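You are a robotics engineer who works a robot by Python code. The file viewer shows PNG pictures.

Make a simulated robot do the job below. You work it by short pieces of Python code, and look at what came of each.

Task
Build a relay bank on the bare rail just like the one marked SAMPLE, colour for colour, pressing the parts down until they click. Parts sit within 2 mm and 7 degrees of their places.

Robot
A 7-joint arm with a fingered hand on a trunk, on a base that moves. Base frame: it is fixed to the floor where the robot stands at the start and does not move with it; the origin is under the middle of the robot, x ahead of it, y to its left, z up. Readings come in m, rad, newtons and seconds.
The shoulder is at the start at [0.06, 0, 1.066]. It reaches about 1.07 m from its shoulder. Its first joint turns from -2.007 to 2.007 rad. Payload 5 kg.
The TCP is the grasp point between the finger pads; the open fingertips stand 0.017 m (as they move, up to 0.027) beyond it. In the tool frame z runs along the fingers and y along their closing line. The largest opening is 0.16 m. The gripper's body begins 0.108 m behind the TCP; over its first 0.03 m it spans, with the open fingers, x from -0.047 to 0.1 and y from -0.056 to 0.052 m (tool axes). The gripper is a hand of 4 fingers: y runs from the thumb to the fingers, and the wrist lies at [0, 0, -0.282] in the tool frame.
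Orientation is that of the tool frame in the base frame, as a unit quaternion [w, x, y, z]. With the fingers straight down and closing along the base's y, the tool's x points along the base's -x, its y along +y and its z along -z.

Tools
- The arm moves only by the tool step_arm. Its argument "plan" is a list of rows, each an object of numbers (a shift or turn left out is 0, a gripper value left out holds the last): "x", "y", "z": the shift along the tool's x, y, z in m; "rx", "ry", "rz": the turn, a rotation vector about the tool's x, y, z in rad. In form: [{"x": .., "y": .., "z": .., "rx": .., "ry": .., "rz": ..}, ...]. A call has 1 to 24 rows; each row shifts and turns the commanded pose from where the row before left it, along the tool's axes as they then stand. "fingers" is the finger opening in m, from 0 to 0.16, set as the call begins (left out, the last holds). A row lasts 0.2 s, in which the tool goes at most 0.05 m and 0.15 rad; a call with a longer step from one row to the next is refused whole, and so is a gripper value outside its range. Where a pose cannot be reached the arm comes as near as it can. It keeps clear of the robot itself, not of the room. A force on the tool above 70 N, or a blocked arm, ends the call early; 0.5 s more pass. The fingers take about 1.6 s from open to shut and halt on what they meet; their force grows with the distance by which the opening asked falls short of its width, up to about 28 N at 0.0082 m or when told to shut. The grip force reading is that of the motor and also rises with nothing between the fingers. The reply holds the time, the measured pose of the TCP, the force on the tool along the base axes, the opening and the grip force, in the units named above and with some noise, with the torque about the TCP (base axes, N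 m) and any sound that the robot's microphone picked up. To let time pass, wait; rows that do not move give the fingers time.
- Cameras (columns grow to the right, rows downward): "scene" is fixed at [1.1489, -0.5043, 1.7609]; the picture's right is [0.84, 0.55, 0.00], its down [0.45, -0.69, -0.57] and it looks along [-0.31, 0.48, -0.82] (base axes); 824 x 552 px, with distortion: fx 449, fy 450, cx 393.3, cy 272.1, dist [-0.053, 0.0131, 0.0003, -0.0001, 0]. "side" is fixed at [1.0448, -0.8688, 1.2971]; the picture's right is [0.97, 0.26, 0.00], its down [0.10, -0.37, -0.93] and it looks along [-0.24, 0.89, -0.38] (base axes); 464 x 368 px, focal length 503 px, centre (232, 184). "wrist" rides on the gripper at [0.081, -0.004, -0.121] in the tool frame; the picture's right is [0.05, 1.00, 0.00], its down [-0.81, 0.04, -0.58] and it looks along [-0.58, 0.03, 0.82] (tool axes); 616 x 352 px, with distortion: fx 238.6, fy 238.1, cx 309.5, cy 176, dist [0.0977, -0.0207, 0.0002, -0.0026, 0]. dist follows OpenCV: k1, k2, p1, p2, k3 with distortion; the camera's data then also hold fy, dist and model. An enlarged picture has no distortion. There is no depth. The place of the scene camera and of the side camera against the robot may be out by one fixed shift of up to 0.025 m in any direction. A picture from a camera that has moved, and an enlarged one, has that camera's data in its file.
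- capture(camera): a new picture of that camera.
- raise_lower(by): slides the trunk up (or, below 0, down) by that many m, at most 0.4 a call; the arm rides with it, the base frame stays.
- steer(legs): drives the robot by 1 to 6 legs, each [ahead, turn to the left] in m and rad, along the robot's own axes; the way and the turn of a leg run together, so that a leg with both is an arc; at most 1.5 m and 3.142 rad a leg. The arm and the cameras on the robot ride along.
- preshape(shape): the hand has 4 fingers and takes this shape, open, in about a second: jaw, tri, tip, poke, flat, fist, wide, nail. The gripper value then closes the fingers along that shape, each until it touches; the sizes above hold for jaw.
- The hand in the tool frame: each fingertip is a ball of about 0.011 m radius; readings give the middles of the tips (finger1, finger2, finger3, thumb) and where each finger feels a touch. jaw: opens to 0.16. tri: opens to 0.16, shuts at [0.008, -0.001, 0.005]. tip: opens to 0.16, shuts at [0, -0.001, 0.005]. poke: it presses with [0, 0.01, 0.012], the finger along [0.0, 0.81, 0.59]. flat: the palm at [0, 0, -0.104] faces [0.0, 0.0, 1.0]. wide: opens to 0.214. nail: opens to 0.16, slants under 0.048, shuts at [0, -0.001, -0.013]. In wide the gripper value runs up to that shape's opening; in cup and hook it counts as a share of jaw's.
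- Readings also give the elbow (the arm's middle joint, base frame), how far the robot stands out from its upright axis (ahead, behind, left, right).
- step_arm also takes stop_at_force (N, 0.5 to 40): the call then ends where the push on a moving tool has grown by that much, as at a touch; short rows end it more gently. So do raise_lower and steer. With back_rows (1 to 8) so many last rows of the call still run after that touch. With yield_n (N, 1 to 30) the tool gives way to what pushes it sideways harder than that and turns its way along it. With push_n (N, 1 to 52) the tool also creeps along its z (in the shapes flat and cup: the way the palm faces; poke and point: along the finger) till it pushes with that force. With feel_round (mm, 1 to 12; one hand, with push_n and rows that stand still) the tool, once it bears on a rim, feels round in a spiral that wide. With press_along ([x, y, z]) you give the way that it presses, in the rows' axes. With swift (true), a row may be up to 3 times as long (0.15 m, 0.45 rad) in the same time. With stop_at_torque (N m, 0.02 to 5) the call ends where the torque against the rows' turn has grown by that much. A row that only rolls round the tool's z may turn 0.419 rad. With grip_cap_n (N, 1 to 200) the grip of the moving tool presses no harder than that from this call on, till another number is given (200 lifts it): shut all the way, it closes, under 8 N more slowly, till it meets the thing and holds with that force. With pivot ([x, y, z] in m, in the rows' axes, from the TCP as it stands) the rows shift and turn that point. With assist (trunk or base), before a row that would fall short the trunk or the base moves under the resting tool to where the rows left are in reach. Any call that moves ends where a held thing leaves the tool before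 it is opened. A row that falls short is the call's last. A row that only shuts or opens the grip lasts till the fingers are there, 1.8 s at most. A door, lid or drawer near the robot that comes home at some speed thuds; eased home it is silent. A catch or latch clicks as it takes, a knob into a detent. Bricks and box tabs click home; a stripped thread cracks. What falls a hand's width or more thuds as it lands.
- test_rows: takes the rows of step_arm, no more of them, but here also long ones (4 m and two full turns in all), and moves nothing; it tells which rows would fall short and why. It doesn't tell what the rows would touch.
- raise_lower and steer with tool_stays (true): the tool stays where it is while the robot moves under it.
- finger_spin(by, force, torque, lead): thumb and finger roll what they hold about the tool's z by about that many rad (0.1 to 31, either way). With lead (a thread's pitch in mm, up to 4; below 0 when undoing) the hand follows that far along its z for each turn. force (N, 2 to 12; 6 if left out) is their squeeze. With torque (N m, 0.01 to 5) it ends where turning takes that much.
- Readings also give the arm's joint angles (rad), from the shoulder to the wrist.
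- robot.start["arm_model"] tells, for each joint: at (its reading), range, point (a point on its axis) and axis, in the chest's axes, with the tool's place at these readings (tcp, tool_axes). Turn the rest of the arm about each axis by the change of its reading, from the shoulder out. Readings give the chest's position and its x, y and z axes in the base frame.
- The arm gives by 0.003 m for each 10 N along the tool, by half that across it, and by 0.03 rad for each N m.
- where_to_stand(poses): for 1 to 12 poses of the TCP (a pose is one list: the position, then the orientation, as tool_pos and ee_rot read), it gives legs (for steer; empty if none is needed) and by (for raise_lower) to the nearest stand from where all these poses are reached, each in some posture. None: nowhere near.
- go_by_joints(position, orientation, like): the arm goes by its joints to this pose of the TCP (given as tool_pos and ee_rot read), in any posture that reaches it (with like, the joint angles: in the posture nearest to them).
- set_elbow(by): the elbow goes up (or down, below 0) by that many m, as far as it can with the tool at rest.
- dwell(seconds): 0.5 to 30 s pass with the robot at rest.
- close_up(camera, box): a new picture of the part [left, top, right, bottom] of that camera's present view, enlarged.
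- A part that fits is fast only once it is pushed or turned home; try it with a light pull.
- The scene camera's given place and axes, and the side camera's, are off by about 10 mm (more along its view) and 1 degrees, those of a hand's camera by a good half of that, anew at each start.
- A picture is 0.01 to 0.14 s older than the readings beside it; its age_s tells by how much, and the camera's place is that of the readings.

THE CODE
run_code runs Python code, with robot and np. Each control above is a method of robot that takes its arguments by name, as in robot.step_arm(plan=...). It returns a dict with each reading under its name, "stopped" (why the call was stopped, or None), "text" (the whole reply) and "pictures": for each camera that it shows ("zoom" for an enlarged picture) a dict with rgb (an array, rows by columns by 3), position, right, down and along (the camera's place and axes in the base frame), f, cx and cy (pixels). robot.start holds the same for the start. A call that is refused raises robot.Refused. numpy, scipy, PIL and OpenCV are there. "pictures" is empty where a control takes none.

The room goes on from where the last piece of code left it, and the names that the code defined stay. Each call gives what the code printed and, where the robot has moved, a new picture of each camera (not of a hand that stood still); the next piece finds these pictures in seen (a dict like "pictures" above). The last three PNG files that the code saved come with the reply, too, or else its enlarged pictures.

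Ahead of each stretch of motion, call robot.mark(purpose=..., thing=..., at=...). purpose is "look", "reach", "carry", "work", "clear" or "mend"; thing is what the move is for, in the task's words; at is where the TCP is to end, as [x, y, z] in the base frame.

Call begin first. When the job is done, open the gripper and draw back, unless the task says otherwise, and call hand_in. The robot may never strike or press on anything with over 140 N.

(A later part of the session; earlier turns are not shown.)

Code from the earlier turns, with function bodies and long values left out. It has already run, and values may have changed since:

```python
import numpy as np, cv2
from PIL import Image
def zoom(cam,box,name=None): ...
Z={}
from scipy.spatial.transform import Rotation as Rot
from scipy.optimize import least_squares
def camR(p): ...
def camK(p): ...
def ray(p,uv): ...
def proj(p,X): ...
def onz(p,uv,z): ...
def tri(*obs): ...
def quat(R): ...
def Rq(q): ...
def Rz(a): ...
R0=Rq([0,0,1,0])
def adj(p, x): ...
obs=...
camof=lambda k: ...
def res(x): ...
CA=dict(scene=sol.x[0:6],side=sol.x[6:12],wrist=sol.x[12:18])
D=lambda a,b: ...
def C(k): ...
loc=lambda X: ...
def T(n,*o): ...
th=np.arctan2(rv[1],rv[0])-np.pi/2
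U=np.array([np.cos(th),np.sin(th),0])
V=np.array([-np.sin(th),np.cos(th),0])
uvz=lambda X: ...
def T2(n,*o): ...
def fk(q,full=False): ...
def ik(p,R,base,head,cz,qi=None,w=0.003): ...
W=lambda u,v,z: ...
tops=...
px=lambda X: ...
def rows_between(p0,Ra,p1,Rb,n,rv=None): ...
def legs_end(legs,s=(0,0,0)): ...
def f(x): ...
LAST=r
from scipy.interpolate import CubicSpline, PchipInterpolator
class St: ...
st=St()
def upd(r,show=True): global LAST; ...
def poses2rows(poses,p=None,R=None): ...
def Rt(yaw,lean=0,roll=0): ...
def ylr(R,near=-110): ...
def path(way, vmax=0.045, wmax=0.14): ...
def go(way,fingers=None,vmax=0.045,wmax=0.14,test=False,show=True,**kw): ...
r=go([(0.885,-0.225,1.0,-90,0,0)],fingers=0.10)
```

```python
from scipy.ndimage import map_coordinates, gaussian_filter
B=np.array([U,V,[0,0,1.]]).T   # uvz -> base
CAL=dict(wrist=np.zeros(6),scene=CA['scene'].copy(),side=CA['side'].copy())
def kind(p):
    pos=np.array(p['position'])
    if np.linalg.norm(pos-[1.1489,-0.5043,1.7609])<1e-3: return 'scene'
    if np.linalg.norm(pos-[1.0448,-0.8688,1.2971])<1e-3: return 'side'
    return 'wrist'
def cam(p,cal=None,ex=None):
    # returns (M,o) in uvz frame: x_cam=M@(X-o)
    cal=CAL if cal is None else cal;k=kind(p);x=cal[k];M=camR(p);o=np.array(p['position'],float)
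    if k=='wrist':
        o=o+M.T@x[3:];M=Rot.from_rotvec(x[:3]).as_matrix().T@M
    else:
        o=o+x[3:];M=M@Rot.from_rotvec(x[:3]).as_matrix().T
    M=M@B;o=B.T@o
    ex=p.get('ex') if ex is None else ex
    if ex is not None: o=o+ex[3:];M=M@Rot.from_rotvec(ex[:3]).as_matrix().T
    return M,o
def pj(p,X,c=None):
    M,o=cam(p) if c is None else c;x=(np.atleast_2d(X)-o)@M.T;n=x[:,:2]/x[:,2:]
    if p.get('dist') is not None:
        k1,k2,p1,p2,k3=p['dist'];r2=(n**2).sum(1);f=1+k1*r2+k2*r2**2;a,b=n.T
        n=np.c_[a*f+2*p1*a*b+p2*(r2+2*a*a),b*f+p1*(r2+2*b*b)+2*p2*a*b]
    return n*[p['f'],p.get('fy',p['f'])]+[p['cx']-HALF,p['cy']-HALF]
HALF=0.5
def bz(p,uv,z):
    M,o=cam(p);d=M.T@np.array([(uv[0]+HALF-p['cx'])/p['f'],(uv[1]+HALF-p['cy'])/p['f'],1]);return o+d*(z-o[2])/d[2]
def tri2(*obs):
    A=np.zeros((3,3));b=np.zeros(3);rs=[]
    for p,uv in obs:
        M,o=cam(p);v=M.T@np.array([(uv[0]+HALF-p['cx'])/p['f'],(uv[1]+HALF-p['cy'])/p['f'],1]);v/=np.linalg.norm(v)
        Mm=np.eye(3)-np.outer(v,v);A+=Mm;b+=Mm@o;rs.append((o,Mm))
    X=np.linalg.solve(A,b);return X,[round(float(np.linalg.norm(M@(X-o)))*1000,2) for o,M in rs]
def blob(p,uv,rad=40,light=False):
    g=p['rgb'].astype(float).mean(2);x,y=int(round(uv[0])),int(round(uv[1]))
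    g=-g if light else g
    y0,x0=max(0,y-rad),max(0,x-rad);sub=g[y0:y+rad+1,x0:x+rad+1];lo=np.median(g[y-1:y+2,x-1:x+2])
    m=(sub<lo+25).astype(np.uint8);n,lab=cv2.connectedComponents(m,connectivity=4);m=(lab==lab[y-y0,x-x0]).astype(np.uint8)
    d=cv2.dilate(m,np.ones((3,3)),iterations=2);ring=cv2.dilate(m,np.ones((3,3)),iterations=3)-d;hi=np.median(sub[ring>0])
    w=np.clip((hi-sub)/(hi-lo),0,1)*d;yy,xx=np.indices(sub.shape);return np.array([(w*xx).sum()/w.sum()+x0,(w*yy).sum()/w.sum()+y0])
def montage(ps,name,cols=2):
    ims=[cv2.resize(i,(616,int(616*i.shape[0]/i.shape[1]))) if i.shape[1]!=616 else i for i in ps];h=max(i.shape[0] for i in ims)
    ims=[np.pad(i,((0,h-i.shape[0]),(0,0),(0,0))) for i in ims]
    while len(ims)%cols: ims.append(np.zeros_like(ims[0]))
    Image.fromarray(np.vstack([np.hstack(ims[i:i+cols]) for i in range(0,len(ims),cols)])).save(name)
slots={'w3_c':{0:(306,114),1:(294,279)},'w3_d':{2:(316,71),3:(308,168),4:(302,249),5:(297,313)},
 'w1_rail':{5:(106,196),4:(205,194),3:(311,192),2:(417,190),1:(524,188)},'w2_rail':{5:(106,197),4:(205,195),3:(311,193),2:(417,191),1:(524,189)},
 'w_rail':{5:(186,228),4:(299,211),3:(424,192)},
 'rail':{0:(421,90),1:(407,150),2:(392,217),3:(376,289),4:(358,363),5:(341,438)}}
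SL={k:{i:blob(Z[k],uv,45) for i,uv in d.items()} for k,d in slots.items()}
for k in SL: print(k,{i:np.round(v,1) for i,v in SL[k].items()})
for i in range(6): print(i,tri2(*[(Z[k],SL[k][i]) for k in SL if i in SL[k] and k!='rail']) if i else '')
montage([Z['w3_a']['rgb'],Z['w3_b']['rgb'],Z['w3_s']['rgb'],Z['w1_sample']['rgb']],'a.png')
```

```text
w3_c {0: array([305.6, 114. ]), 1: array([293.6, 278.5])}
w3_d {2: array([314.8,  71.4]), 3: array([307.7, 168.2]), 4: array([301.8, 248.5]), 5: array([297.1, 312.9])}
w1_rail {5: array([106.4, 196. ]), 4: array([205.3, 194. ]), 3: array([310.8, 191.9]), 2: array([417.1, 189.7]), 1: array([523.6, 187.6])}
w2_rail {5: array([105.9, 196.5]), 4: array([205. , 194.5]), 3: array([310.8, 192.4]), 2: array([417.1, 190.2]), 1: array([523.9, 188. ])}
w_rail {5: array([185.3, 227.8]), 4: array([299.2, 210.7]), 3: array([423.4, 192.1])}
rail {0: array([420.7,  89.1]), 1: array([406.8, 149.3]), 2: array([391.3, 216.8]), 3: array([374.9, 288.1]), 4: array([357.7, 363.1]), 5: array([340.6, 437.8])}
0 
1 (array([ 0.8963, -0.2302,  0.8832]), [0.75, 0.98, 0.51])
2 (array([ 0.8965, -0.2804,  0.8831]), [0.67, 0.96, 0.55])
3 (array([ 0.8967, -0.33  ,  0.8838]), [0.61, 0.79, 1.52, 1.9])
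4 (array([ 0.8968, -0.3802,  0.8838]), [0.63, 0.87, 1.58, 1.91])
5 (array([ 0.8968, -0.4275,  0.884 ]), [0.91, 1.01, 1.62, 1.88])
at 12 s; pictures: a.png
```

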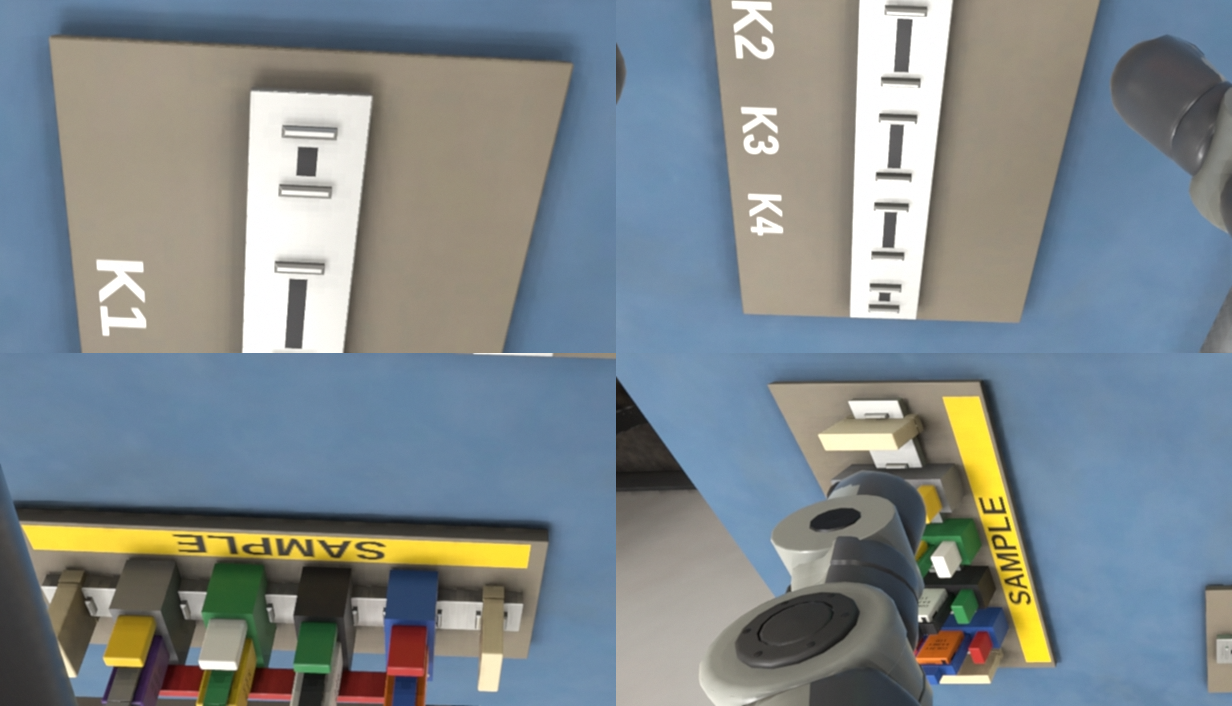

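```python
r=go([(0.922,0.030,0.975,-218,0,0)],fingers=0.096)
p=robot.capture(camera='wrist')['pictures']['wrist'];Z['w4_full']=p
print({a:b for a,b in p.items() if a!='rgb'})
```

```text
t 15.7 uvz [0.9244 0.0308 0.9758] meas-cmd mm [2.4 0.8 0.8] rot mrad [-2.6 -3.6 -0. ] F [-0.6, 0.2, 0.4] M [-0.02, 0.0, -0.01] open 0.0949 grip 0.0 stop None
   q [-0.56, 1.115, -0.646, 0.857, 0.129, 1.56, 1.768] chest z 1.1829 tips [[0.0306, 0.1246, -0.0142], [0.0003, 0.0585, 0.0061], [-0.0299, 0.1256, -0.0149], [0.0001, -0.0612, 0.0038]]
    ["joints allow a turn about the tool's z of: [1.396, -5.236]"]
{'position': array([0.9407, 0.3076, 1.0976]), 'right': array([-0.2753, -0.9613,  0.0005]), 'down': array([-0.7872,  0.2258,  0.5741]), 'along': array([-0.5519,  0.1576, -0.8189]), 'f': 238.6, 'cx': 309.5, 'cy': 176.0, 'fy': 238.1, 'dist': array([ 0.0977, -0.0207,  0.0002, -0.0026,  0.    ]), 'model': 'radial', 'age_s': 0.044}
at 16 s; pictures: scene, wrist, side
```

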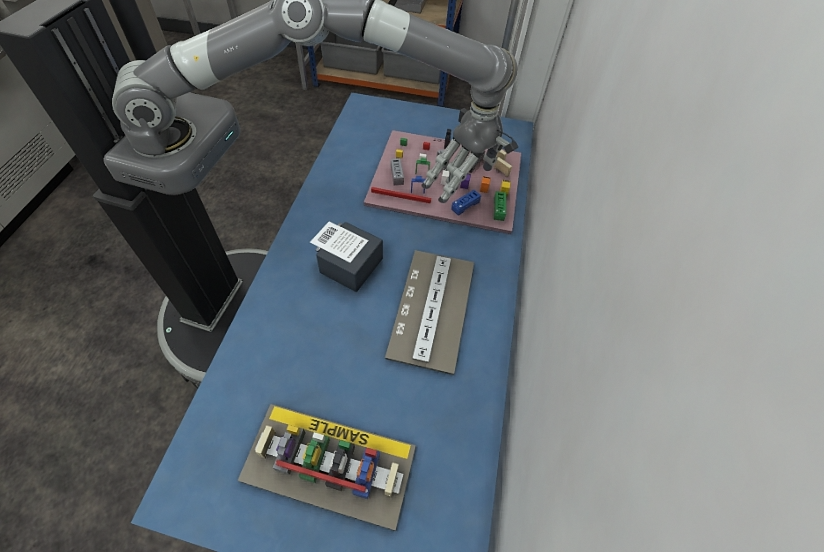

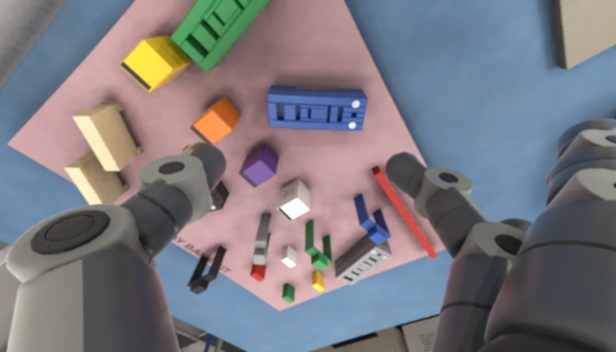

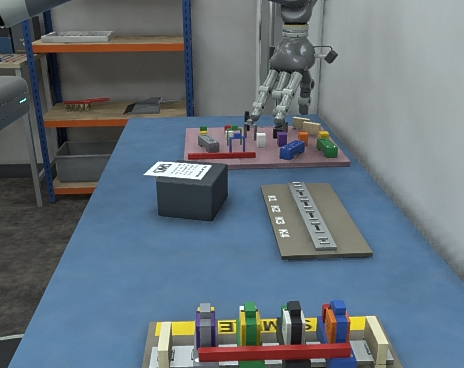

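```python
Z['w4_blue']=zoom('wrist',[258,75,378,143])
Z['w4_green']=zoom('wrist',[110,0,290,103])
Z['w4_mid']=zoom('wrist',[180,90,340,230])
Z['w4_far']=zoom('wrist',[180,185,450,320])
Z['w4_end']=zoom('wrist',[0,90,170,210])
Z['w4_plate']=zoom('wrist',[500,0,616,90])
Z['w4_bar']=zoom('wrist',[330,150,460,290])
Z['w4_wall']=zoom('wrist',[0,0,170,110])
montage([Z[k]['rgb'] for k in ['w4_blue','w4_green','w4_mid','w4_far']],'a.png')
montage([Z[k]['rgb'] for k in ['w4_end','w4_plate','w4_bar','w4_wall']],'b.png')
Image.fromarray(cv2.resize(Z['w4_blue']['rgb'],None,fx=2,fy=2,interpolation=cv2.INTER_CUBIC)).save('c.png')
```

```text
at 16 s; pictures: a.png, b.png, c.png
```

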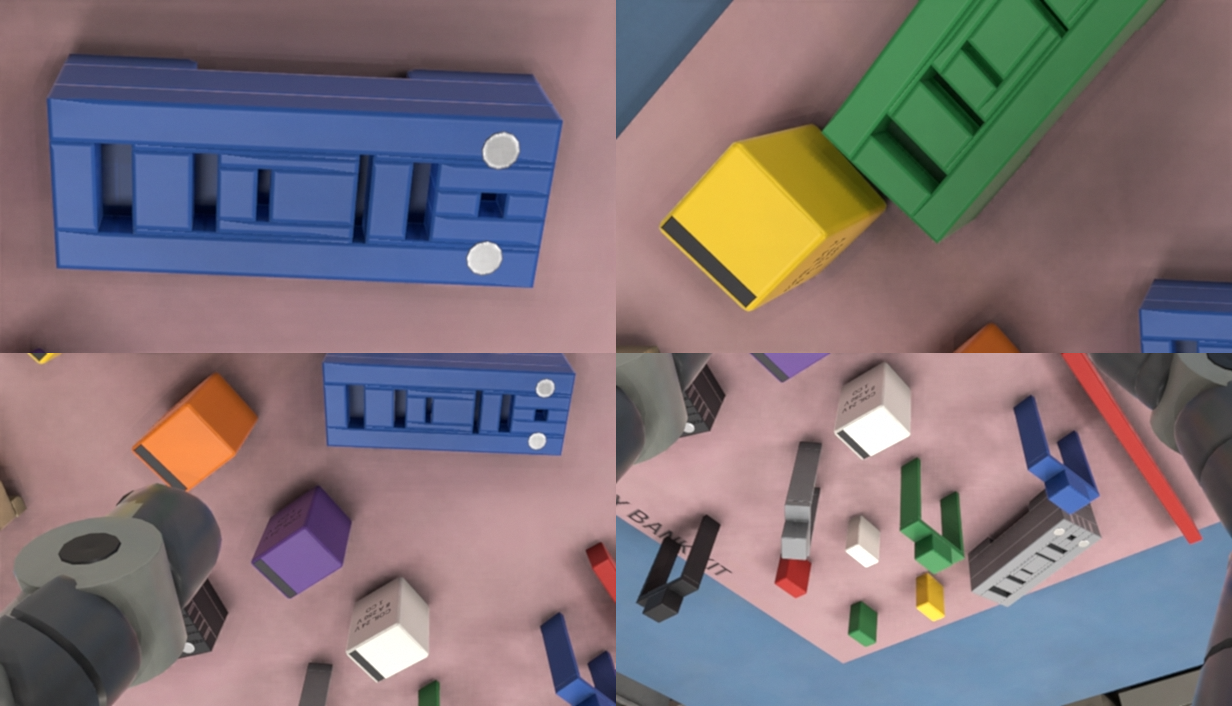

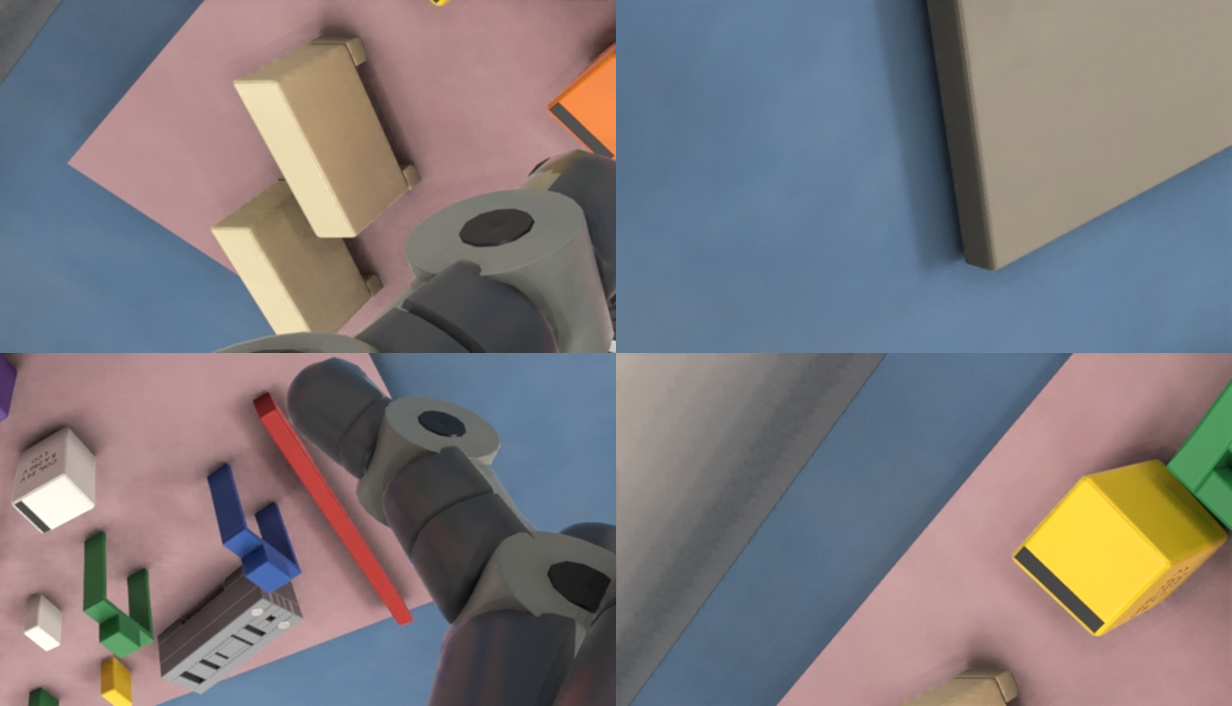

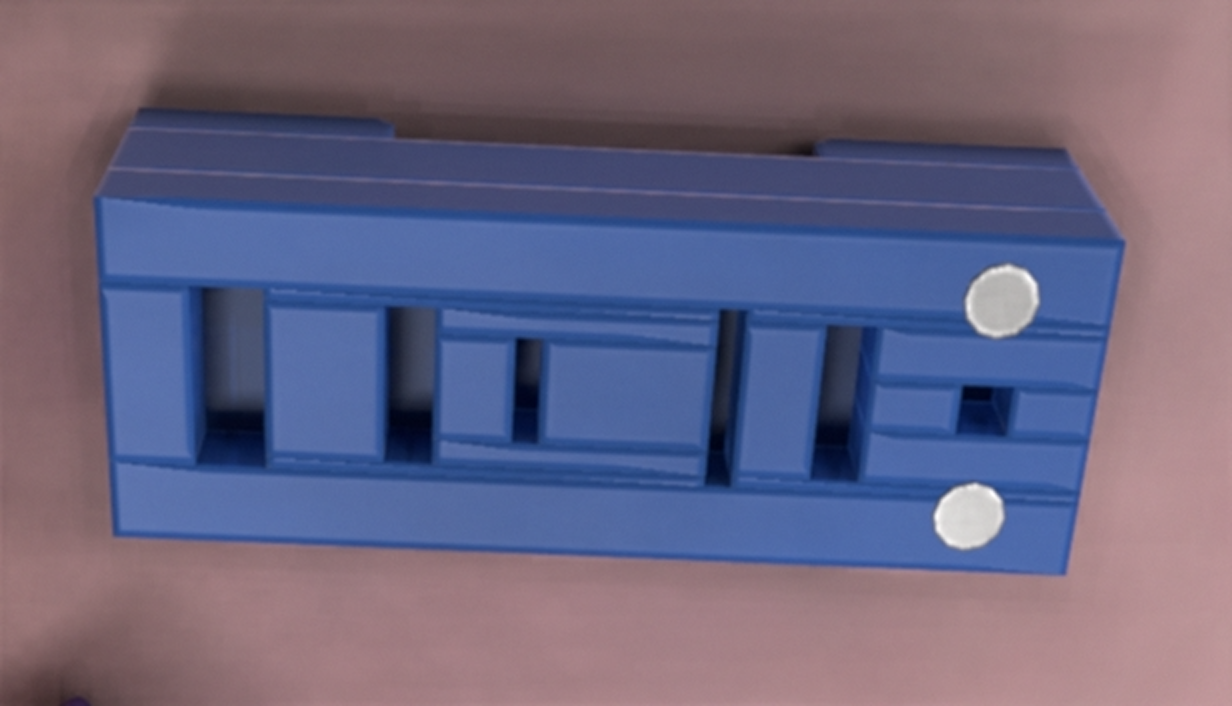

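```python
def fp(p): # picture pose id
    return tuple(np.round(p['position'],4))
O={}
for k in SL:
    for i,uv in SL[k].items(): O.setdefault('slot%d'%i,[]).append((k,uv,0.5))
def add(n,k,uv,s=1.2): O.setdefault(n,[]).append((k,np.array(uv,float),s))
for n,l in obs.items():
    for k,uv in l: add(n,k,uv)
add('pA','w3_a',(50,37));add('pB','w3_a',(573,63));add('rA','w3_a',(251,91));add('rB','w3_a',(373,96))
add('pD','w3_b',(128,312));add('pC','w3_b',(406,322));add('rD','w3_b',(235,316));add('rC','w3_b',(303,318))
add('pD','w1_rail',(45,68));add('pC','w1_rail',(51,282));add('rD','w1_rail',(69,171));add('rC','w1_rail',(70,221))
add('pA','w4_plate',(380,270),2)
add('sD','w1_s',(71,60));add('sA','w1_s',(499,56));add('yD','w1_s',(423,85));add('yA','w1_s',(497,85))
add('yB','w3_s',(531,192));add('yC','w3_s',(529,215));add('sB','w3_s',(548,188))
add('kA','w4_far',(227,309));add('kB','w4_end',(68,163));add('kB','kit',(731,160));add('kB','k2',(710,203));add('kA','k1',(256,3))
for n,k,uv in [('bl1','w4_blue',(501,150)),('bl2','w4_blue',(484,258)),('bl1','k3',(269,338)),('bl2','k3',(235,309)),('gr1','k3',(587,375)),('gr2','k3',(536,369)),('bk1','k2',(356,285)),('bk2','k2',(315,267))]:
    add(n,k,blob(Z[k],uv,30,True),0.5)
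add('bl2','side_kit2',(102,235));add('bl1','side_kit2',(132,239));add('gr2','side_kit2',(319,230));add('gr1','side_kit2',(354,227))
add('bk2','side_kit2',(62,141));add('bk1','side_kit2',(86,143))
add('gy1','k1',(320,313));add('gy2','k1',(276,316));add('gy1','w4_bar',(257,258));add('gy2','w4_bar',(284,272));add('gy2','side_kit',(158,207));add('gy1','side_kit',(187,205))
add('gA','w4_green',(207,128));add('gB','w4_green',(321,241));add('gA','k3',(601,235));add('gB','k3',(525,229));add('gB','side_kit2',(264,187))
add('bA','w4_blue',(48,98));add('bB','w4_blue',(57,268));add('bA','k3',(419,259));add('bB','k3',(369,219))
def bundle(O,levels,show=True):
    names=[n for n in O if len({fp(Z[k]) for k,_,_ in O[n]})>1]
    ids=sorted({fp(Z[k]) for n in names for k,_,_ in O[n] if kind(Z[k])=='wrist'})
    X0=np.array([tri2(*[(Z[k],uv) for k,uv,_ in O[n]])[0] for n in names]);ne=18+6*len(ids)
    keys=sorted({k for n in names for k,_,_ in O[n]})
    def res(x,det=False):
        cal=dict(scene=x[0:6],side=x[6:12],wrist=x[12:18]);E=dict(zip(ids,x[18:ne].reshape(-1,6)));P=dict(zip(names,x[ne:].reshape(-1,3)));r=[]
        cs={k:cam(Z[k],cal,E.get(fp(Z[k]),np.zeros(6))) for k in keys}
        for n in names:
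            for k,uv,s in O[n]:
                e=(pj(Z[k],P[n],cs[k])[0]-uv);r+=list(e/s)
                if det and np.linalg.norm(e)>2*s: print('  big',n,k,e)
        r+=list(x[0:3]/0.02)+list(x[3:6]/0.02)+list(x[6:9]/0.02)+list(x[9:12]/0.02)+list(x[12:15]/0.008)+list(x[15:18]/0.005)
        for e in E.values(): r+=list(e[:3]/0.001)+list(e[3:]/0.0005)
        for l in levels:
            zz=np.array([P[n][2] for n in l if n in P]);r+=list((zz-zz.mean())/0.0001)
        return np.array(r)
    s=least_squares(res,np.r_[CAL['scene'],CAL['side'],CAL['wrist'],np.zeros(6*len(ids)),X0.ravel()],loss='soft_l1',x_scale='jac')
    x=s.x;res(x,True);CAL.update(scene=x[0:6],side=x[6:12],wrist=x[12:18]);print(CAL,s.cost,len(s.fun)-len(x))
    cov=np.linalg.inv(s.jac.T@s.jac);print('sd wrist',np.sqrt(np.diag(cov))[12:18])
    E=dict(zip(ids,x[18:ne].reshape(-1,6)))
    for i in ids: print(i,np.round(E[i]*1000,2))
    for k in Z:
        if fp(Z[k]) in E: Z[k]['ex']=E[fp(Z[k])]
    return dict(zip(names,x[ne:].reshape(-1,3)))
levels=[['slot%d'%i for i in range(6)]+['rA','rB','rC','rD'],['pA','pB','pC','pD','sA','sB','sD','yA','yB','yC','yD'],['kA','kB','kC'],['bl1','bl2','gr1','gr2','bk1','bk2','gy1','gy2'],['gA','gB','bA','bB']]
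P=bundle(O,levels)
for n in P: print(n,P[n])
```

```text
big sB w_sample [ 5.8861 -0.595 ]
  big yA w_sample [ 3.7739 -1.8948]
  big yB w_sample [ 1.5678 -2.66  ]
  big bk1 side_kit2 [ 7.1605 -0.852 ]
  big gy2 side_kit [-2.335   0.8766]
  big bB k3 [-2.0431 -2.7386]
{'wrist': array([ 0.0044, -0.0077,  0.0056,  0.0026,  0.0033,  0.001 ]), 'scene': array([ 0.0176, -0.0075, -0.0093, -0.0011,  0.0016, -0.0035]), 'side': array([-0.0019,  0.0031,  0.0045, -0.0086,  0.005 , -0.0075])} 45.877121150205575 170
sd wrist [0.0014 0.0014 0.0015 0.0006 0.003  0.0042]
(np.float64(0.4089), np.float64(-0.2998), np.float64(1.2101)) [ 0.55  0.13 -0.18 -0.03  0.08 -0.15]
(np.float64(0.6479), np.float64(-0.2627), np.float64(1.2085)) [ 0.56 -0.06  0.18  0.03  0.28  0.02]
(np.float64(0.648), np.float64(-0.2628), np.float64(1.2085)) [-1.04 -0.16  0.05  0.06 -0.6   0.17]
(np.float64(0.8799), np.float64(0.1529), np.float64(1.12)) [-0.07  0.07  0.29  0.03  0.08  0.14]
(np.float64(0.9407), np.float64(0.3076), np.float64(1.0976)) [ 0.08 -0.17 -0.48 -0.09 -0.02 -0.17]
slot0 [ 0.8984 -0.1865  0.8839]
slot1 [ 0.8981 -0.2331  0.8838]
slot2 [ 0.8978 -0.2831  0.8838]
slot3 [ 0.8976 -0.3331  0.8838]
slot4 [ 0.8973 -0.3831  0.8839]
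slot5 [ 0.8971 -0.4301  0.8839]
pA [ 0.8241 -0.1586  0.876 ]
pB [ 0.973  -0.1591  0.876 ]
pC [ 0.9721 -0.4574  0.876 ]
pD [ 0.8226 -0.4573  0.8759]
rA [ 0.8813 -0.1689  0.8839]
rB [ 0.9159 -0.1688  0.8838]
rC [ 0.9148 -0.4474  0.8838]
rD [ 0.8799 -0.4477  0.8838]
sA [ 0.626  -0.6107  0.876 ]
sB [ 0.9239 -0.619   0.876 ]
sD [ 0.6219 -0.7592  0.876 ]
yA [ 0.6354 -0.6139  0.876 ]
yD [ 0.6347 -0.6398  0.876 ]
yB [ 0.9147 -0.6215  0.876 ]
yC [ 0.9147 -0.6472  0.876 ]
kA [0.6571 0.2835 0.8798]
kC [ 1.0552 -0.0365  0.8798]
kB [1.056  0.2821 0.8798]
bl1 [ 0.9125 -0.009   0.9058]
bl2 [0.8983 0.0022 0.9058]
gr1 [1.0254 0.0016 0.9058]
gr2 [ 1.0075 -0.0001  0.9058]
bk1 [0.9204 0.1637 0.9058]
bk2 [0.9035 0.1698 0.9058]
gy1 [0.737  0.0641 0.9058]
gy2 [0.7204 0.0579 0.9058]
gA [1.0239 0.0716 0.9067]
gB [0.9961 0.0693 0.9067]
bA [0.9601 0.0435 0.9067]
bB [0.9384 0.0606 0.9067]
at 16 s; pictures: none, as the robot has not moved
```

```python
pf=Z['w4_full'];Rm=Rq(LAST['ee_rot']);pm=np.array(LAST['tool_pos'])
for e in [(robot.start['pictures']['wrist'],robot.start['tool_pos'],robot.start['ee_rot'])]+[(Z['w1_full'],[0.7246, -0.2392, 1.0879],[0.0, -0.126, 0.992, 0.0]),(Z['w2_rail'],st.log[0][3],quat(st.log[0][4])),(Z['w3_full'],st.log[1][3],quat(st.log[1][4])),(pf,pm,LAST['ee_rot'])]:
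    R_=Rq(e[2]);print(R_.T@(e[0]['position']-np.array(e[1])),(camR(e[0])@R_).ravel())
def drawballs(p,tips,pm,Rm,sc=1):
    im=p['rgb'].copy();c=cam(p)
    for t in tips:
        X=B.T@(pm+Rm@np.array(t));d=X-c[1];L=np.linalg.norm(d);d/=L;a=np.cross(d,[0.3,0.5,0.1]);a/=np.linalg.norm(a);b=np.cross(d,a)
        ring=np.array([X+0.011*(np.cos(s)*a+np.sin(s)*b) for s in np.linspace(0,2*np.pi,40)])
        for q in pj(p,ring): cv2.circle(im,(int(round(q[0])),int(round(q[1]))),1,(255,255,0),-1)
    return im
a=zoom('wrist',[165,130,255,190]);b=zoom('wrist',[365,135,455,195]);c=zoom('side',[235,70,325,135])
montage([drawballs(p,LAST['fingertips'],pm,Rm) for p in (a,b,c)]+[drawballs(Z['hand3'],[[0.0306, 0.1246, -0.0142], [-0.0002, 0.0611, 0.0061], [-0.0304, 0.1238, -0.0142], [-0.0005, -0.0627, 0.0039]],st.log[1][3],st.log[1][4])],'a.png')
```

```text
[ 0.0803 -0.0053 -0.1211] [ 0.0514  0.9987 -0.0003 -0.8143  0.0418 -0.579  -0.5782  0.03    0.8154]
[ 0.0801 -0.0037 -0.1206] [ 0.0521  0.9986 -0.0019 -0.814   0.0414 -0.5794 -0.5785  0.0317  0.815 ]
[ 0.0818 -0.0048 -0.121 ] [ 0.0486  0.9988  0.0005 -0.8152  0.04   -0.5778 -0.5771  0.0277  0.8162]
[ 0.0817 -0.0054 -0.1207] [ 0.0507  0.9987  0.0003 -0.8158  0.0416 -0.5768 -0.5761  0.0289  0.8169]
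[ 0.0804 -0.0035 -0.1215] [ 0.0527  0.9986  0.001  -0.8153  0.0436 -0.5774 -0.5767  0.0296  0.8164]
at 16 s; pictures: a.png
```

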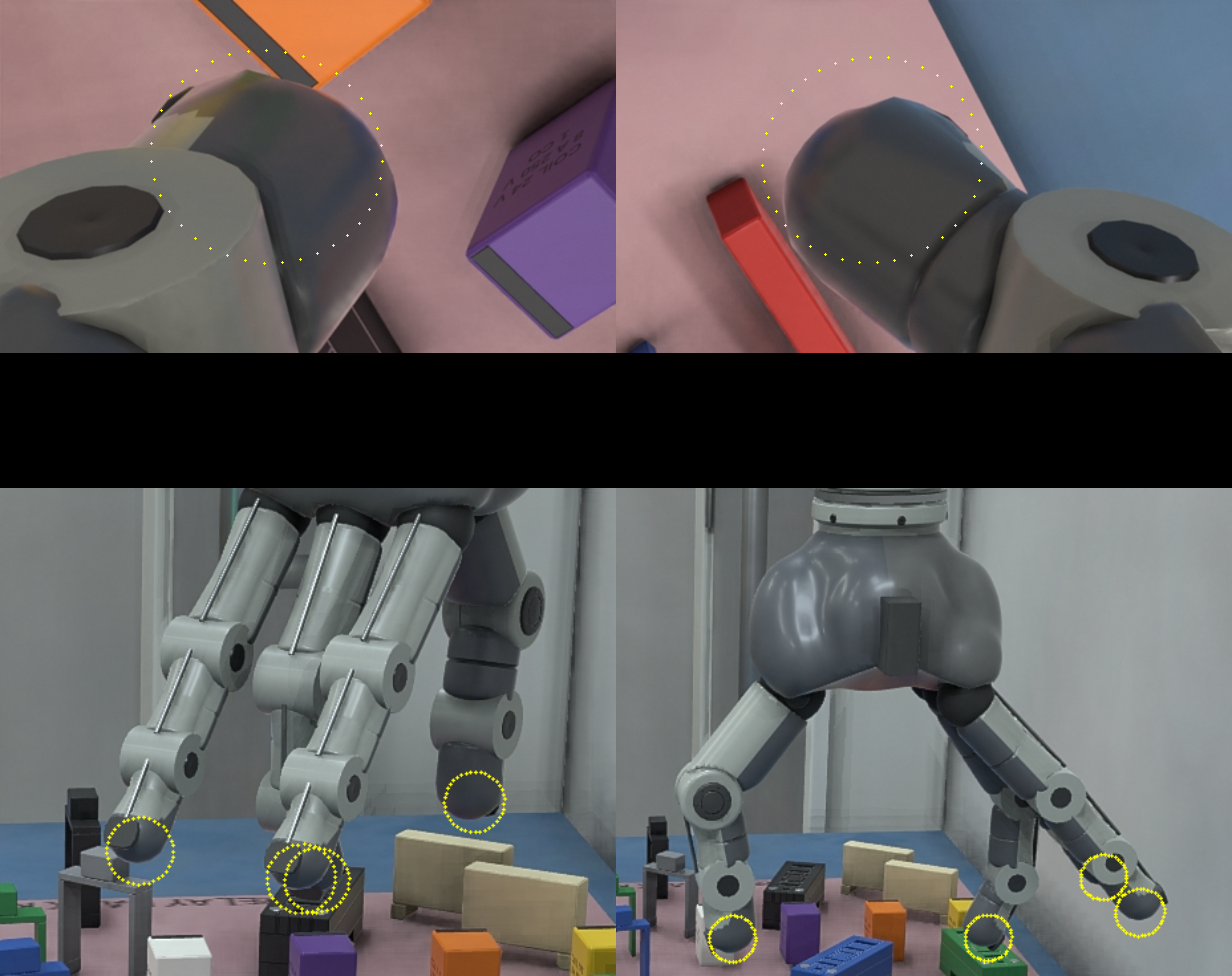

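```python
dz=0.003
CAL['wrist']=CAL['wrist']+np.r_[0,0,0,dz*np.array([0,-0.578,0.816])]
for k in('scene','side'): CAL[k]=CAL[k]+np.array([0,0,0,0,0,-dz])
for n in P: P[n]=P[n]-[0,0,dz]
def box_edges(x0,x1,y0,y1,z0,z1,bottom=True,vert=True,b=0.0):
    E=[];nx=[(-1,0,0),(1,0,0)];ny=[(0,-1,0),(0,1,0)];nz=[(0,0,-1),(0,0,1)];xs=(x0,x1);ys=(y0,y1);zs=(z0,z1)
    for k in ((0,1) if bottom else (1,)):
        for j in (0,1): E.append(((x0,ys[j],zs[k]),(x1,ys[j],zs[k]),ny[j],nz[k],b))
        for i in (0,1): E.append(((xs[i],y0,zs[k]),(xs[i],y1,zs[k]),nx[i],nz[k],b))
    if vert:
        for i in (0,1):
            for j in (0,1): E.append(((xs[i],ys[j],z0),(xs[i],ys[j],z1),nx[i],ny[j],b))
    return E
def rect_edges(x0,x1,y0,y1,z,which='xXyY'):
    n=(0,0,1);E=[]
    if 'y' in which:E.append(((x0,y0,z),(x1,y0,z),n,n,0))
    if 'Y' in which:E.append(((x0,y1,z),(x1,y1,z),n,n,0))
    if 'x' in which:E.append(((x0,y0,z),(x0,y1,z),n,n,0))
    if 'X' in which:E.append(((x1,y0,z),(x1,y1,z),n,n,0))
    return E
def circ_edges(x,y,z,r,n=8):
    a=np.linspace(0,2*np.pi,n+1);rr=r*(1+(np.pi/n)**2/4)
    return [((x+rr*np.cos(a[i]),y+rr*np.sin(a[i]),z),(x+rr*np.cos(a[i+1]),y+rr*np.sin(a[i+1]),z),(0,0,1),(0,0,1),0) for i in range(n)]
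def PR(x): return Rot.from_rotvec(np.radians([x[4],x[5],0])).as_matrix()@Rz(np.radians(x[3]))
# pose x=(u,v,z,yaw deg,tilt about u deg,tilt about v deg); models in mm, origin at the middle of the top face
def samples(E,x,p,c,step=12):
    R=PR(x);oc=R.T@(c[1]-np.array(x[:3]))*1000;out=[]
    for ei,(a,b,n1,n2,bev) in enumerate(E):
        a=np.array(a,float);b=np.array(b,float);n1=np.array(n1,float);n2=np.array(n2,float);m=(a+b)/2;d=oc-m;d/=np.linalg.norm(d)
        v1,v2=n1@d,n2@d
        if max(v1,v2)<0.08: continue
        sil=min(v1,v2)<0.0
        off=np.zeros(3)
        if bev>0:
            if sil:
                t=(b-a)/np.linalg.norm(b-a);nn=np.cross(t,d);nn/=np.linalg.norm(nn);nn*=np.sign(nn@(n1+n2));off=-bev*(n1+n2)+bev*nn
            else: off=-bev*0.293*(n1+n2)
        q=pj(p,(np.array([a,b])/1000)@R.T+x[:3],c);L=np.linalg.norm(q[1]-q[0]);n=int(np.clip(L/step,1,30))
        if L<3: continue
        mg=min(0.3,(1.0+bev)/np.linalg.norm(b-a))
        for s in (np.linspace(mg,1-mg,n) if n>1 else [0.5]): out.append((ei,s,off,1.0 if (sil or bev==0) else 0.4))
    return out
def spts(E,S_):
    A=np.array([E[e][0] for e,_,_,_ in S_],float);Bb=np.array([E[e][1] for e,_,_,_ in S_],float);s=np.array([s for _,s,_,_ in S_])[:,None]
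    return (A+(Bb-A)*s+np.array([o for _,_,o,_ in S_]))/1000,(Bb-A)/np.linalg.norm(Bb-A,axis=1)[:,None]
def search(p,q,n,rad):
    if 'sm' not in p: p['sm']=gaussian_filter(np.sqrt(p['rgb'].astype(np.float32)+4)*16,(0.8,0.8,0))
    im=p['sm'];H,Wd=im.shape[:2];t=np.arange(-rad-1,rad+1.01,0.5);tg=np.c_[-n[:,1],n[:,0]];pr=0
    for o in (-2,0,2):
        xy=q[:,None,:]+n[:,None,:]*t[None,:,None]+o*tg[:,None,:]
        pr=pr+np.stack([map_coordinates(im[...,c],[xy[...,1],xy[...,0]],order=1,mode='nearest') for c in range(3)],-1)/3
    g=np.linalg.norm(pr[:,2:]-pr[:,:-2],axis=2);tt=t[1:-1];sc=g*np.exp(-0.5*(tt/(rad*0.9))**2)
    pk=np.zeros_like(g,bool);pk[:,1:-1]=(g[:,1:-1]>=g[:,2:])&(g[:,1:-1]>=g[:,:-2]);sc=sc*pk
    i=np.clip(sc.argmax(1),1,len(tt)-2);r=np.arange(len(q));g0,g1,g2=g[r,i-1],g[r,i],g[r,i+1]
    d=tt[i]+0.5*np.clip(0.5*(g0-g2)/np.minimum(g0-2*g1+g2,-1e-6),-1,1)
    ok=(sc.max(1)>2.0)&(q[:,0]>3)&(q[:,0]<Wd-4)&(q[:,1]>3)&(q[:,1]<H-4)
    if p.get('mask') is not None: ok&=~p['mask'][np.clip(q[:,1].astype(int),0,H-1),np.clip(q[:,0].astype(int),0,Wd-1)]
    return d,g1,ok
def fit(model,x0,pics,free=(0,1,3),rads=(3,1.5,0.8,0.6),dims=None,prior=None,show=True,wts=None):
    x=np.array(x0,float);free=list(free);d=None if dims is None else np.array(dims,float);nd=0 if d is None else len(d)
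    mk=(lambda d:model(*d)) if nd else (lambda d:model);cs=[cam(p) for p in pics];scl=np.array([1e-3,1e-3,1e-3,1,1,1])
    for rad in rads:
        E=mk(d);M=[]
        for ip,(p,c) in enumerate(zip(pics,cs)):
            S_=samples(E,x,p,c)
            if not S_: continue
            X,T=spts(E,S_);R=PR(x);q=pj(p,X@R.T+x[:3],c);q2=pj(p,(X+T*1e-4)@R.T+x[:3],c);t=q2-q;t/=np.linalg.norm(t,axis=1)[:,None];n=np.c_[-t[:,1],t[:,0]]
            ppm=p['f']/((np.array(x[:3])-c[1])@c[0][2])/1000
            dd,g,ok=search(p,q,n,max(2.0,rad*ppm));w=np.array([s[3] for s in S_])*np.minimum(1,g/10)**0.5*ok*(1 if wts is None else wts[ip])
            M.append((p,c,S_,n,q+n*dd[:,None],w,ppm))
        def res(y):
            xx=x.copy();xx[free]=y[:len(free)]*scl[free];EE=mk(y[len(free):]);R=PR(xx);r=[]
            for p,c,S_,n,m,w,ppm in M:
                X,_=spts(EE,S_);r.append(((pj(p,X@R.T+xx[:3],c)-m)*n).sum(1)*w/max(0.7,rad*ppm*0.2))
            if prior is not None: r.append(np.array([(xx[i]-v)/s for i,(v,s) in prior.items()]))
            if nd: r.append((y[len(free):]-np.array(dims))/3)
            return np.concatenate(r)
        y0=np.r_[x[free]/scl[free],d if nd else []]
        s=least_squares(res,y0,loss='cauchy',diff_step=None);x[free]=s.x[:len(free)]*scl[free]
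        if nd:d=s.x[len(free):]
    try: sd=np.sqrt(np.diag(np.linalg.inv(s.jac.T@s.jac)))
    except Exception: sd=None
    if show: print('fit',np.round(x[:3],4),np.round(x[3:],2),'dims',None if d is None else np.round(d,2),'sd',np.round(sd,2),'n',[int((m[5]>0).sum()) for m in M],'inl',round(float((np.abs(s.fun[s.fun!=0])<1.2).mean()),2))
    return (x,d) if nd else x
def draw(p,items,sc=1):
    im=cv2.resize(p['rgb'],None,fx=sc,fy=sc,interpolation=cv2.INTER_CUBIC) if sc!=1 else p['rgb'].copy();c=cam(p)
    for it,(E,x) in enumerate(items):
        S_=samples(E,np.array(x,float),p,c,6)
        if not S_: continue
        X,_=spts(E,S_)
        for q in pj(p,X@PR(x).T+np.array(x[:3]),c):
            if np.abs(q).max()<5000: cv2.circle(im,(int(round(((q[0]+.5)*sc-.5)*8)),int(round(((q[1]+.5)*sc-.5)*8))),8,[(255,255,0),(255,0,255),(0,255,255)][it%3],-1,cv2.LINE_AA,3)
    return im
def sockm(w=28,l=80,h=27,sy=-32,sx=9,sr=2.75):
    return box_edges(-w/2,w/2,-l/2,l/2,-h,0,bottom=False,b=0.3)+circ_edges(sx,sy,0.3,sr)+circ_edges(-sx,sy,0.3,sr)
# socket yaw: 0 when its module end points along +v
xb=[0.9255,0.0235,0.9035,-38,0,0]
xb,d=fit(sockm,xb,[Z['w4_blue'],Z['k3'],Z['side_kit2']],free=(0,1,2,3),dims=(28,80,27,-32,9,2.75))
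montage([draw(Z[k],[(sockm(*d),xb)]) for k in ('w4_blue','k3','side_kit2')],'a.png')
def tolocal(x,X): return np.round(PR(x).T@(X-np.array(x[:3]))*1000,2)
for n,c in dict(mod=[(201,288),(268,290),(266,465),(197,463)],clip1=[(385,306),(440,308),(434,463),(384,461)],b1=[(514,338),(544,339),(539,443),(511,442)],b2=[(716,310),(746,311),(733,487),(706,486)],clip2=[(826,325),(876,327),(860,481),(811,479)],jump=[(961,386),(1012,388),(1006,436),(956,434)]).items():
    print(n,[tolocal(xb,bz(Z['w4_blue'],((a+.5)/2-.5,(b+.5)/2-.5),xb[2]-0.0005))[:2] for a,b in c])
```

```text
fit [0.9245 0.0211 0.9029] [-37.93   0.     0.  ] dims [ 27.74  79.99  27.01 -31.04   9.01   2.96] sd [0.04 0.04 0.1  0.05 0.08 0.06 3.   0.07 0.11 0.06] n [112, 68, 46] inl 0.93
mod [array([ 7.24, 31.94]), array([ 7.31, 26.67]), array([-7.18, 27.09]), array([-7.25, 32.75])]
clip1 [array([ 6.43, 17.45]), array([ 6.45, 13.1 ]), array([-6.41, 13.31]), array([-6.42, 17.41])]
b1 [array([4.29, 7.16]), array([4.32, 4.77]), array([-4.33,  4.78]), array([-4.35,  7.07])]
b2 [array([ 7.23, -8.71]), array([  7.25, -11.09]), array([ -7.43, -11.38]), array([-7.44, -9.14])]
clip2 [array([  6.41, -17.54]), array([  6.42, -21.52]), array([ -6.46, -21.78]), array([ -6.46, -17.73])]
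jump [array([  1.91, -28.94]), array([  1.92, -33.07]), array([ -2.1, -33.2]), array([ -2.11, -29.11])]
at 16 s; pictures: a.png
```

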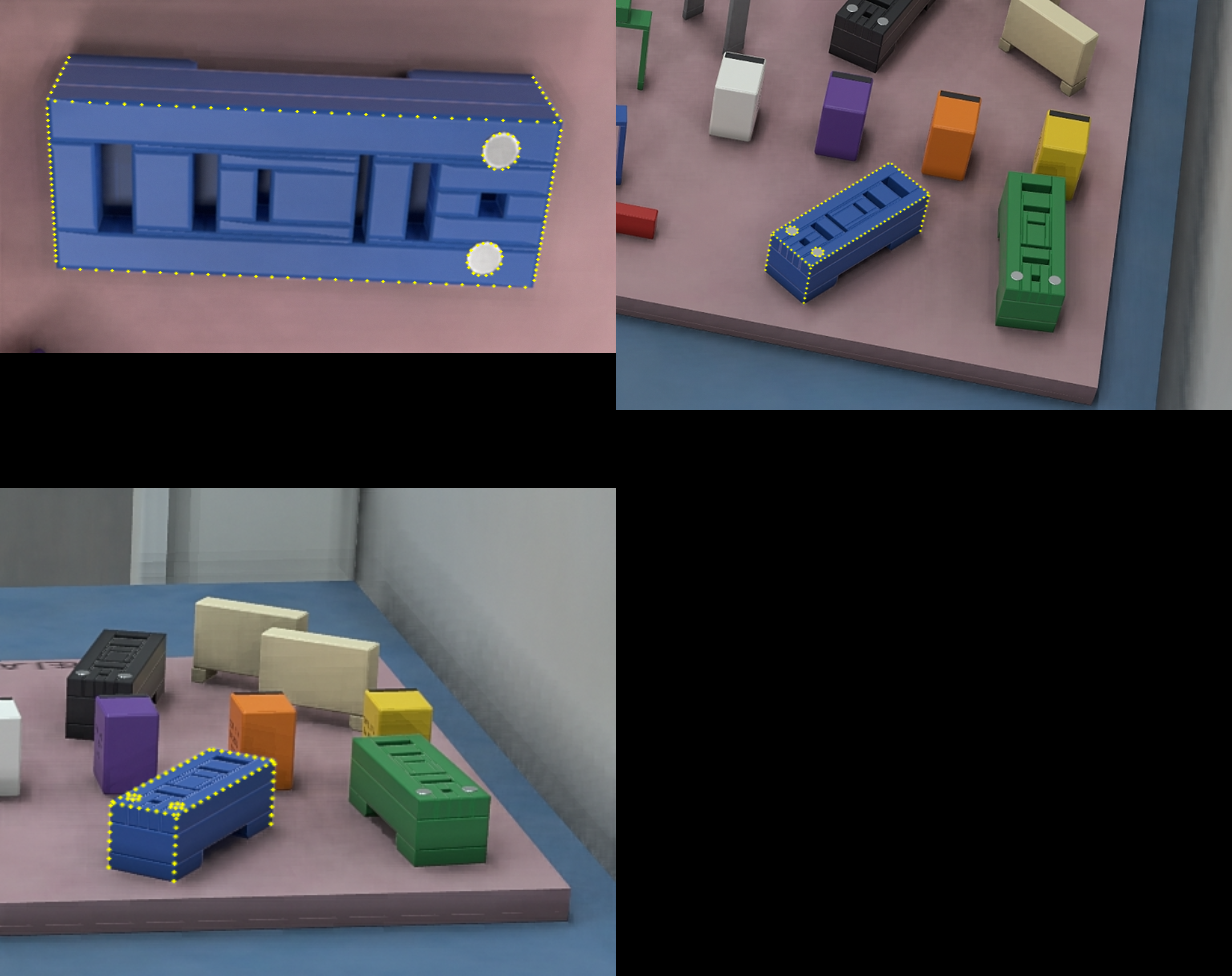

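```python
SOCK=sockm(27.8,80,27,-31,9,2.96)
K={'sock_blue':xb}
def init(n,z,yaw):
    k,c,h=tops[n];X=np.mean([bz(Z[k],uv,z) for uv in c],0);return np.r_[X,yaw,0,0]
zs=xb[2];zk=zs-0.027
K['sock_green']=fit(SOCK,init('sock_green',zs,5),[Z[k] for k in('w4_green','k3','side_kit2')],free=(0,1,2,3))
K['sock_black']=fit(SOCK,init('sock_black',zs,-19),[Z[k] for k in('k2','side_kit2')],free=(0,1,2,3))
K['sock_grey']=fit(SOCK,init('sock_grey',zs,20),[Z[k] for k in('w4_bar','k1','side_kit')],free=(0,1,2,3))
def relm(w=21,l=28,h=34,s0=10.5,s1=13.5,sw=9.5): return box_edges(-w/2,w/2,-l/2,l/2,-h,0,b=1.0)+rect_edges(-sw,sw,s0,s1,0.1,'y')
for n,ks in dict(rel_white=('w4_mid','k2','side_kit'),rel_purple=('w4_mid','k2','side_kit2'),rel_orange=('w4_mid','k2','side_kit2'),rel_yellow=('w4_green','k2','side_kit2')).items():
    K[n],d=fit(relm,init(n,zk+.034,0),[Z[k] for k in ks],free=(0,1,2,3),dims=(22,28,34,10.5,13.5,9.5))
def modm(w=20,l=10,h=22): return box_edges(-w/2,w/2,-l/2,l/2,-h,0,b=1.0)
for n in ('mod_green','mod_red','mod_yellow','mod_white'):
    K[n],d=fit(modm,init(n,zk+.022,0),[Z[k] for k in('w4_far','k1','side_kit')],free=(0,1,2,3),dims=(20,10,22))
def endm(w=12,l=50,h=30): return box_edges(-w/2,w/2,-l/2,l/2,-h,0,b=1.0)
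for n in ('end1','end2'):
    K[n],d=fit(endm,init(n,zk+.037,54),[Z[k] for k in('w4_end','k2','side_kit2')],free=(0,1,2,3),dims=(12,50,30))
def barm(l=168,w=7,h=12): return box_edges(-l/2,l/2,-w/2,w/2,-h,0,b=0.7)
K['bar'],d=fit(barm,init('bar',zk+.012,0),[Z[k] for k in('w4_bar','k1','side_kit')],free=(0,1,2,3),dims=(168,7,12))
def clipm(w=12,l=37,t=3,kl=16,kh=10,h=46):
    return box_edges(-w/2,w/2,-kl/2,kl/2,0,kh,bottom=False,b=0.7)+box_edges(-w/2,w/2,-l/2,l/2,-h,0,bottom=False,b=0.2)
for n,y in dict(clip_blue=-80,clip_green=-85,clip_grey=51,clip_black=2).items():
    K[n],d=fit(clipm,init(n,zk+.046,y),[Z[k] for k in('w4_far','k1' if n!='clip_black' else 'k2','side_kit')],free=(0,1,2,3),dims=(12,37,3,16,10,46))
def MOD(n): return dict(sock=SOCK,rel=relm(),mod=modm(),end1=endm(),end2=endm(),bar=barm(),clip=clipm())[n.split('_')[0]]
it=[(MOD(n),K[n]) for n in K]
montage([draw(Z[k],it) for k in ('w4_far','w4_mid','k1','k2')],'a.png')
```

```text
fit [1.0137 0.0317 0.9032] [5.3 0.  0. ] dims None sd [0.04 0.1  0.14 0.08] n [52, 65, 42] inl 0.86
fit [0.9213 0.189  0.9051] [-19.53   0.     0.  ] dims None sd [0.12 0.49 0.24 0.18] n [42, 28] inl 0.86
fit [0.7179 0.09   0.9031] [20.59  0.    0.  ] dims None sd [0.09 0.13 0.11 0.13] n [46, 60, 41] inl 0.9
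fit [0.8559 0.0982 0.9098] [-0.47  0.    0.  ] dims [21.74 27.41 32.58  9.46 13.5   9.5 ] sd [0.1  0.18 0.21 0.37 0.18 0.3  0.3  0.2  3.   3.  ] n [36, 34, 26] inl 0.91
fit [0.9108 0.0984 0.9099] [-0.16  0.    0.  ] dims [21.56 27.54 33.24 13.2  13.5   9.5 ] sd [0.08 0.19 0.23 0.34 0.15 0.28 0.49 0.22 3.   3.  ] n [40, 34, 28] inl 0.93
fit [0.9658 0.0982 0.9096] [-0.69  0.    0.  ] dims [21.87 27.39 33.22  9.13 13.5   9.48] sd [0.09 0.19 0.23 0.45 0.15 0.28 0.36 0.18 3.   3.  ] n [38, 33, 25] inl 0.91
fit [1.0206 0.0978 0.9098] [-0.28  0.    0.  ] dims [21.79 27.52 32.58  9.33 13.5   9.5 ] sd [0.05 0.15 0.22 0.2  0.07 0.13 0.28 0.08 3.   3.  ] n [82, 30, 20] inl 0.88
fit [0.7068 0.2236 0.8986] [-0.24  0.    0.  ] dims [19.74  9.94 21.5 ] sd [0.12 0.37 0.31 1.39 0.2  0.53 0.37] n [12, 21, 13] inl 0.96
fit [0.7765 0.2234 0.8985] [-0.93  0.    0.  ] dims [19.65  9.86 21.51] sd [0.13 0.39 0.33 1.34 0.24 0.52 0.39] n [12, 21, 11] inl 0.96
fit [0.7065 0.1687 0.8987] [-0.38  0.    0.  ] dims [19.64  9.48 21.85] sd [0.12 0.29 0.3  1.27 0.21 0.48 0.42] n [12, 21, 10] inl 0.96
fit [0.7761 0.1687 0.8983] [-0.61  0.    0.  ] dims [19.63 10.32 21.  ] sd [0.15 0.33 0.34 1.3  0.26 0.46 0.54] n [13, 16, 13] inl 0.93
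fit [0.9871 0.2318 0.9136] [53.39  0.    0.  ] dims [12.45 49.02 29.11] sd [0.06 0.3  0.21 0.29 0.18 0.2  0.19] n [44, 43, 25] inl 0.97
fit [1.0063 0.1799 0.9134] [54.28  0.    0.  ] dims [12.54 49.36 29.08] sd [0.07 0.24 0.22 0.21 0.14 0.17 0.17] n [63, 44, 30] inl 0.92
fit [0.7489 0.0087 0.8904] [-0.18  0.    0.  ] dims [165.62   8.37  13.49] sd [0.11 0.07 0.07 0.05 0.22 0.12 0.1 ] n [46, 96, 87] inl 1.0
fit [0.7888 0.0395 0.9204] [-79.45   0.     0.  ] dims [11.94 37.81  3.   16.1  10.01 46.  ] sd [0.07 0.13 0.16 0.56 0.27 0.16 3.   0.29 0.21 3.  ] n [34, 41, 38] inl 0.93
fit [0.7866 0.1131 0.9204] [-86.62   0.     0.  ] dims [11.62 37.89  3.   16.01 10.06 46.  ] sd [0.08 0.14 0.17 0.52 0.26 0.16 3.   0.29 0.2  3.  ] n [30, 40, 36] inl 0.97
fit [0.8336 0.1607 0.9207] [48.24  0.    0.  ] dims [12.   37.43  3.   16.02 10.   46.  ] sd [0.07 0.27 0.26 0.61 0.22 0.37 3.   0.44 0.29 3.  ] n [27, 45, 34] inl 0.91
fit [0.8337 0.2562 0.9179] [-0.04  0.    0.  ] dims [12.05 35.66  3.   16.17 12.82 46.  ] sd [0.1  0.29 0.34 0.36 0.16 0.59 3.   0.72 0.37 3.  ] n [32, 34, 23] inl 0.94
at 16 s; pictures: a.png
```

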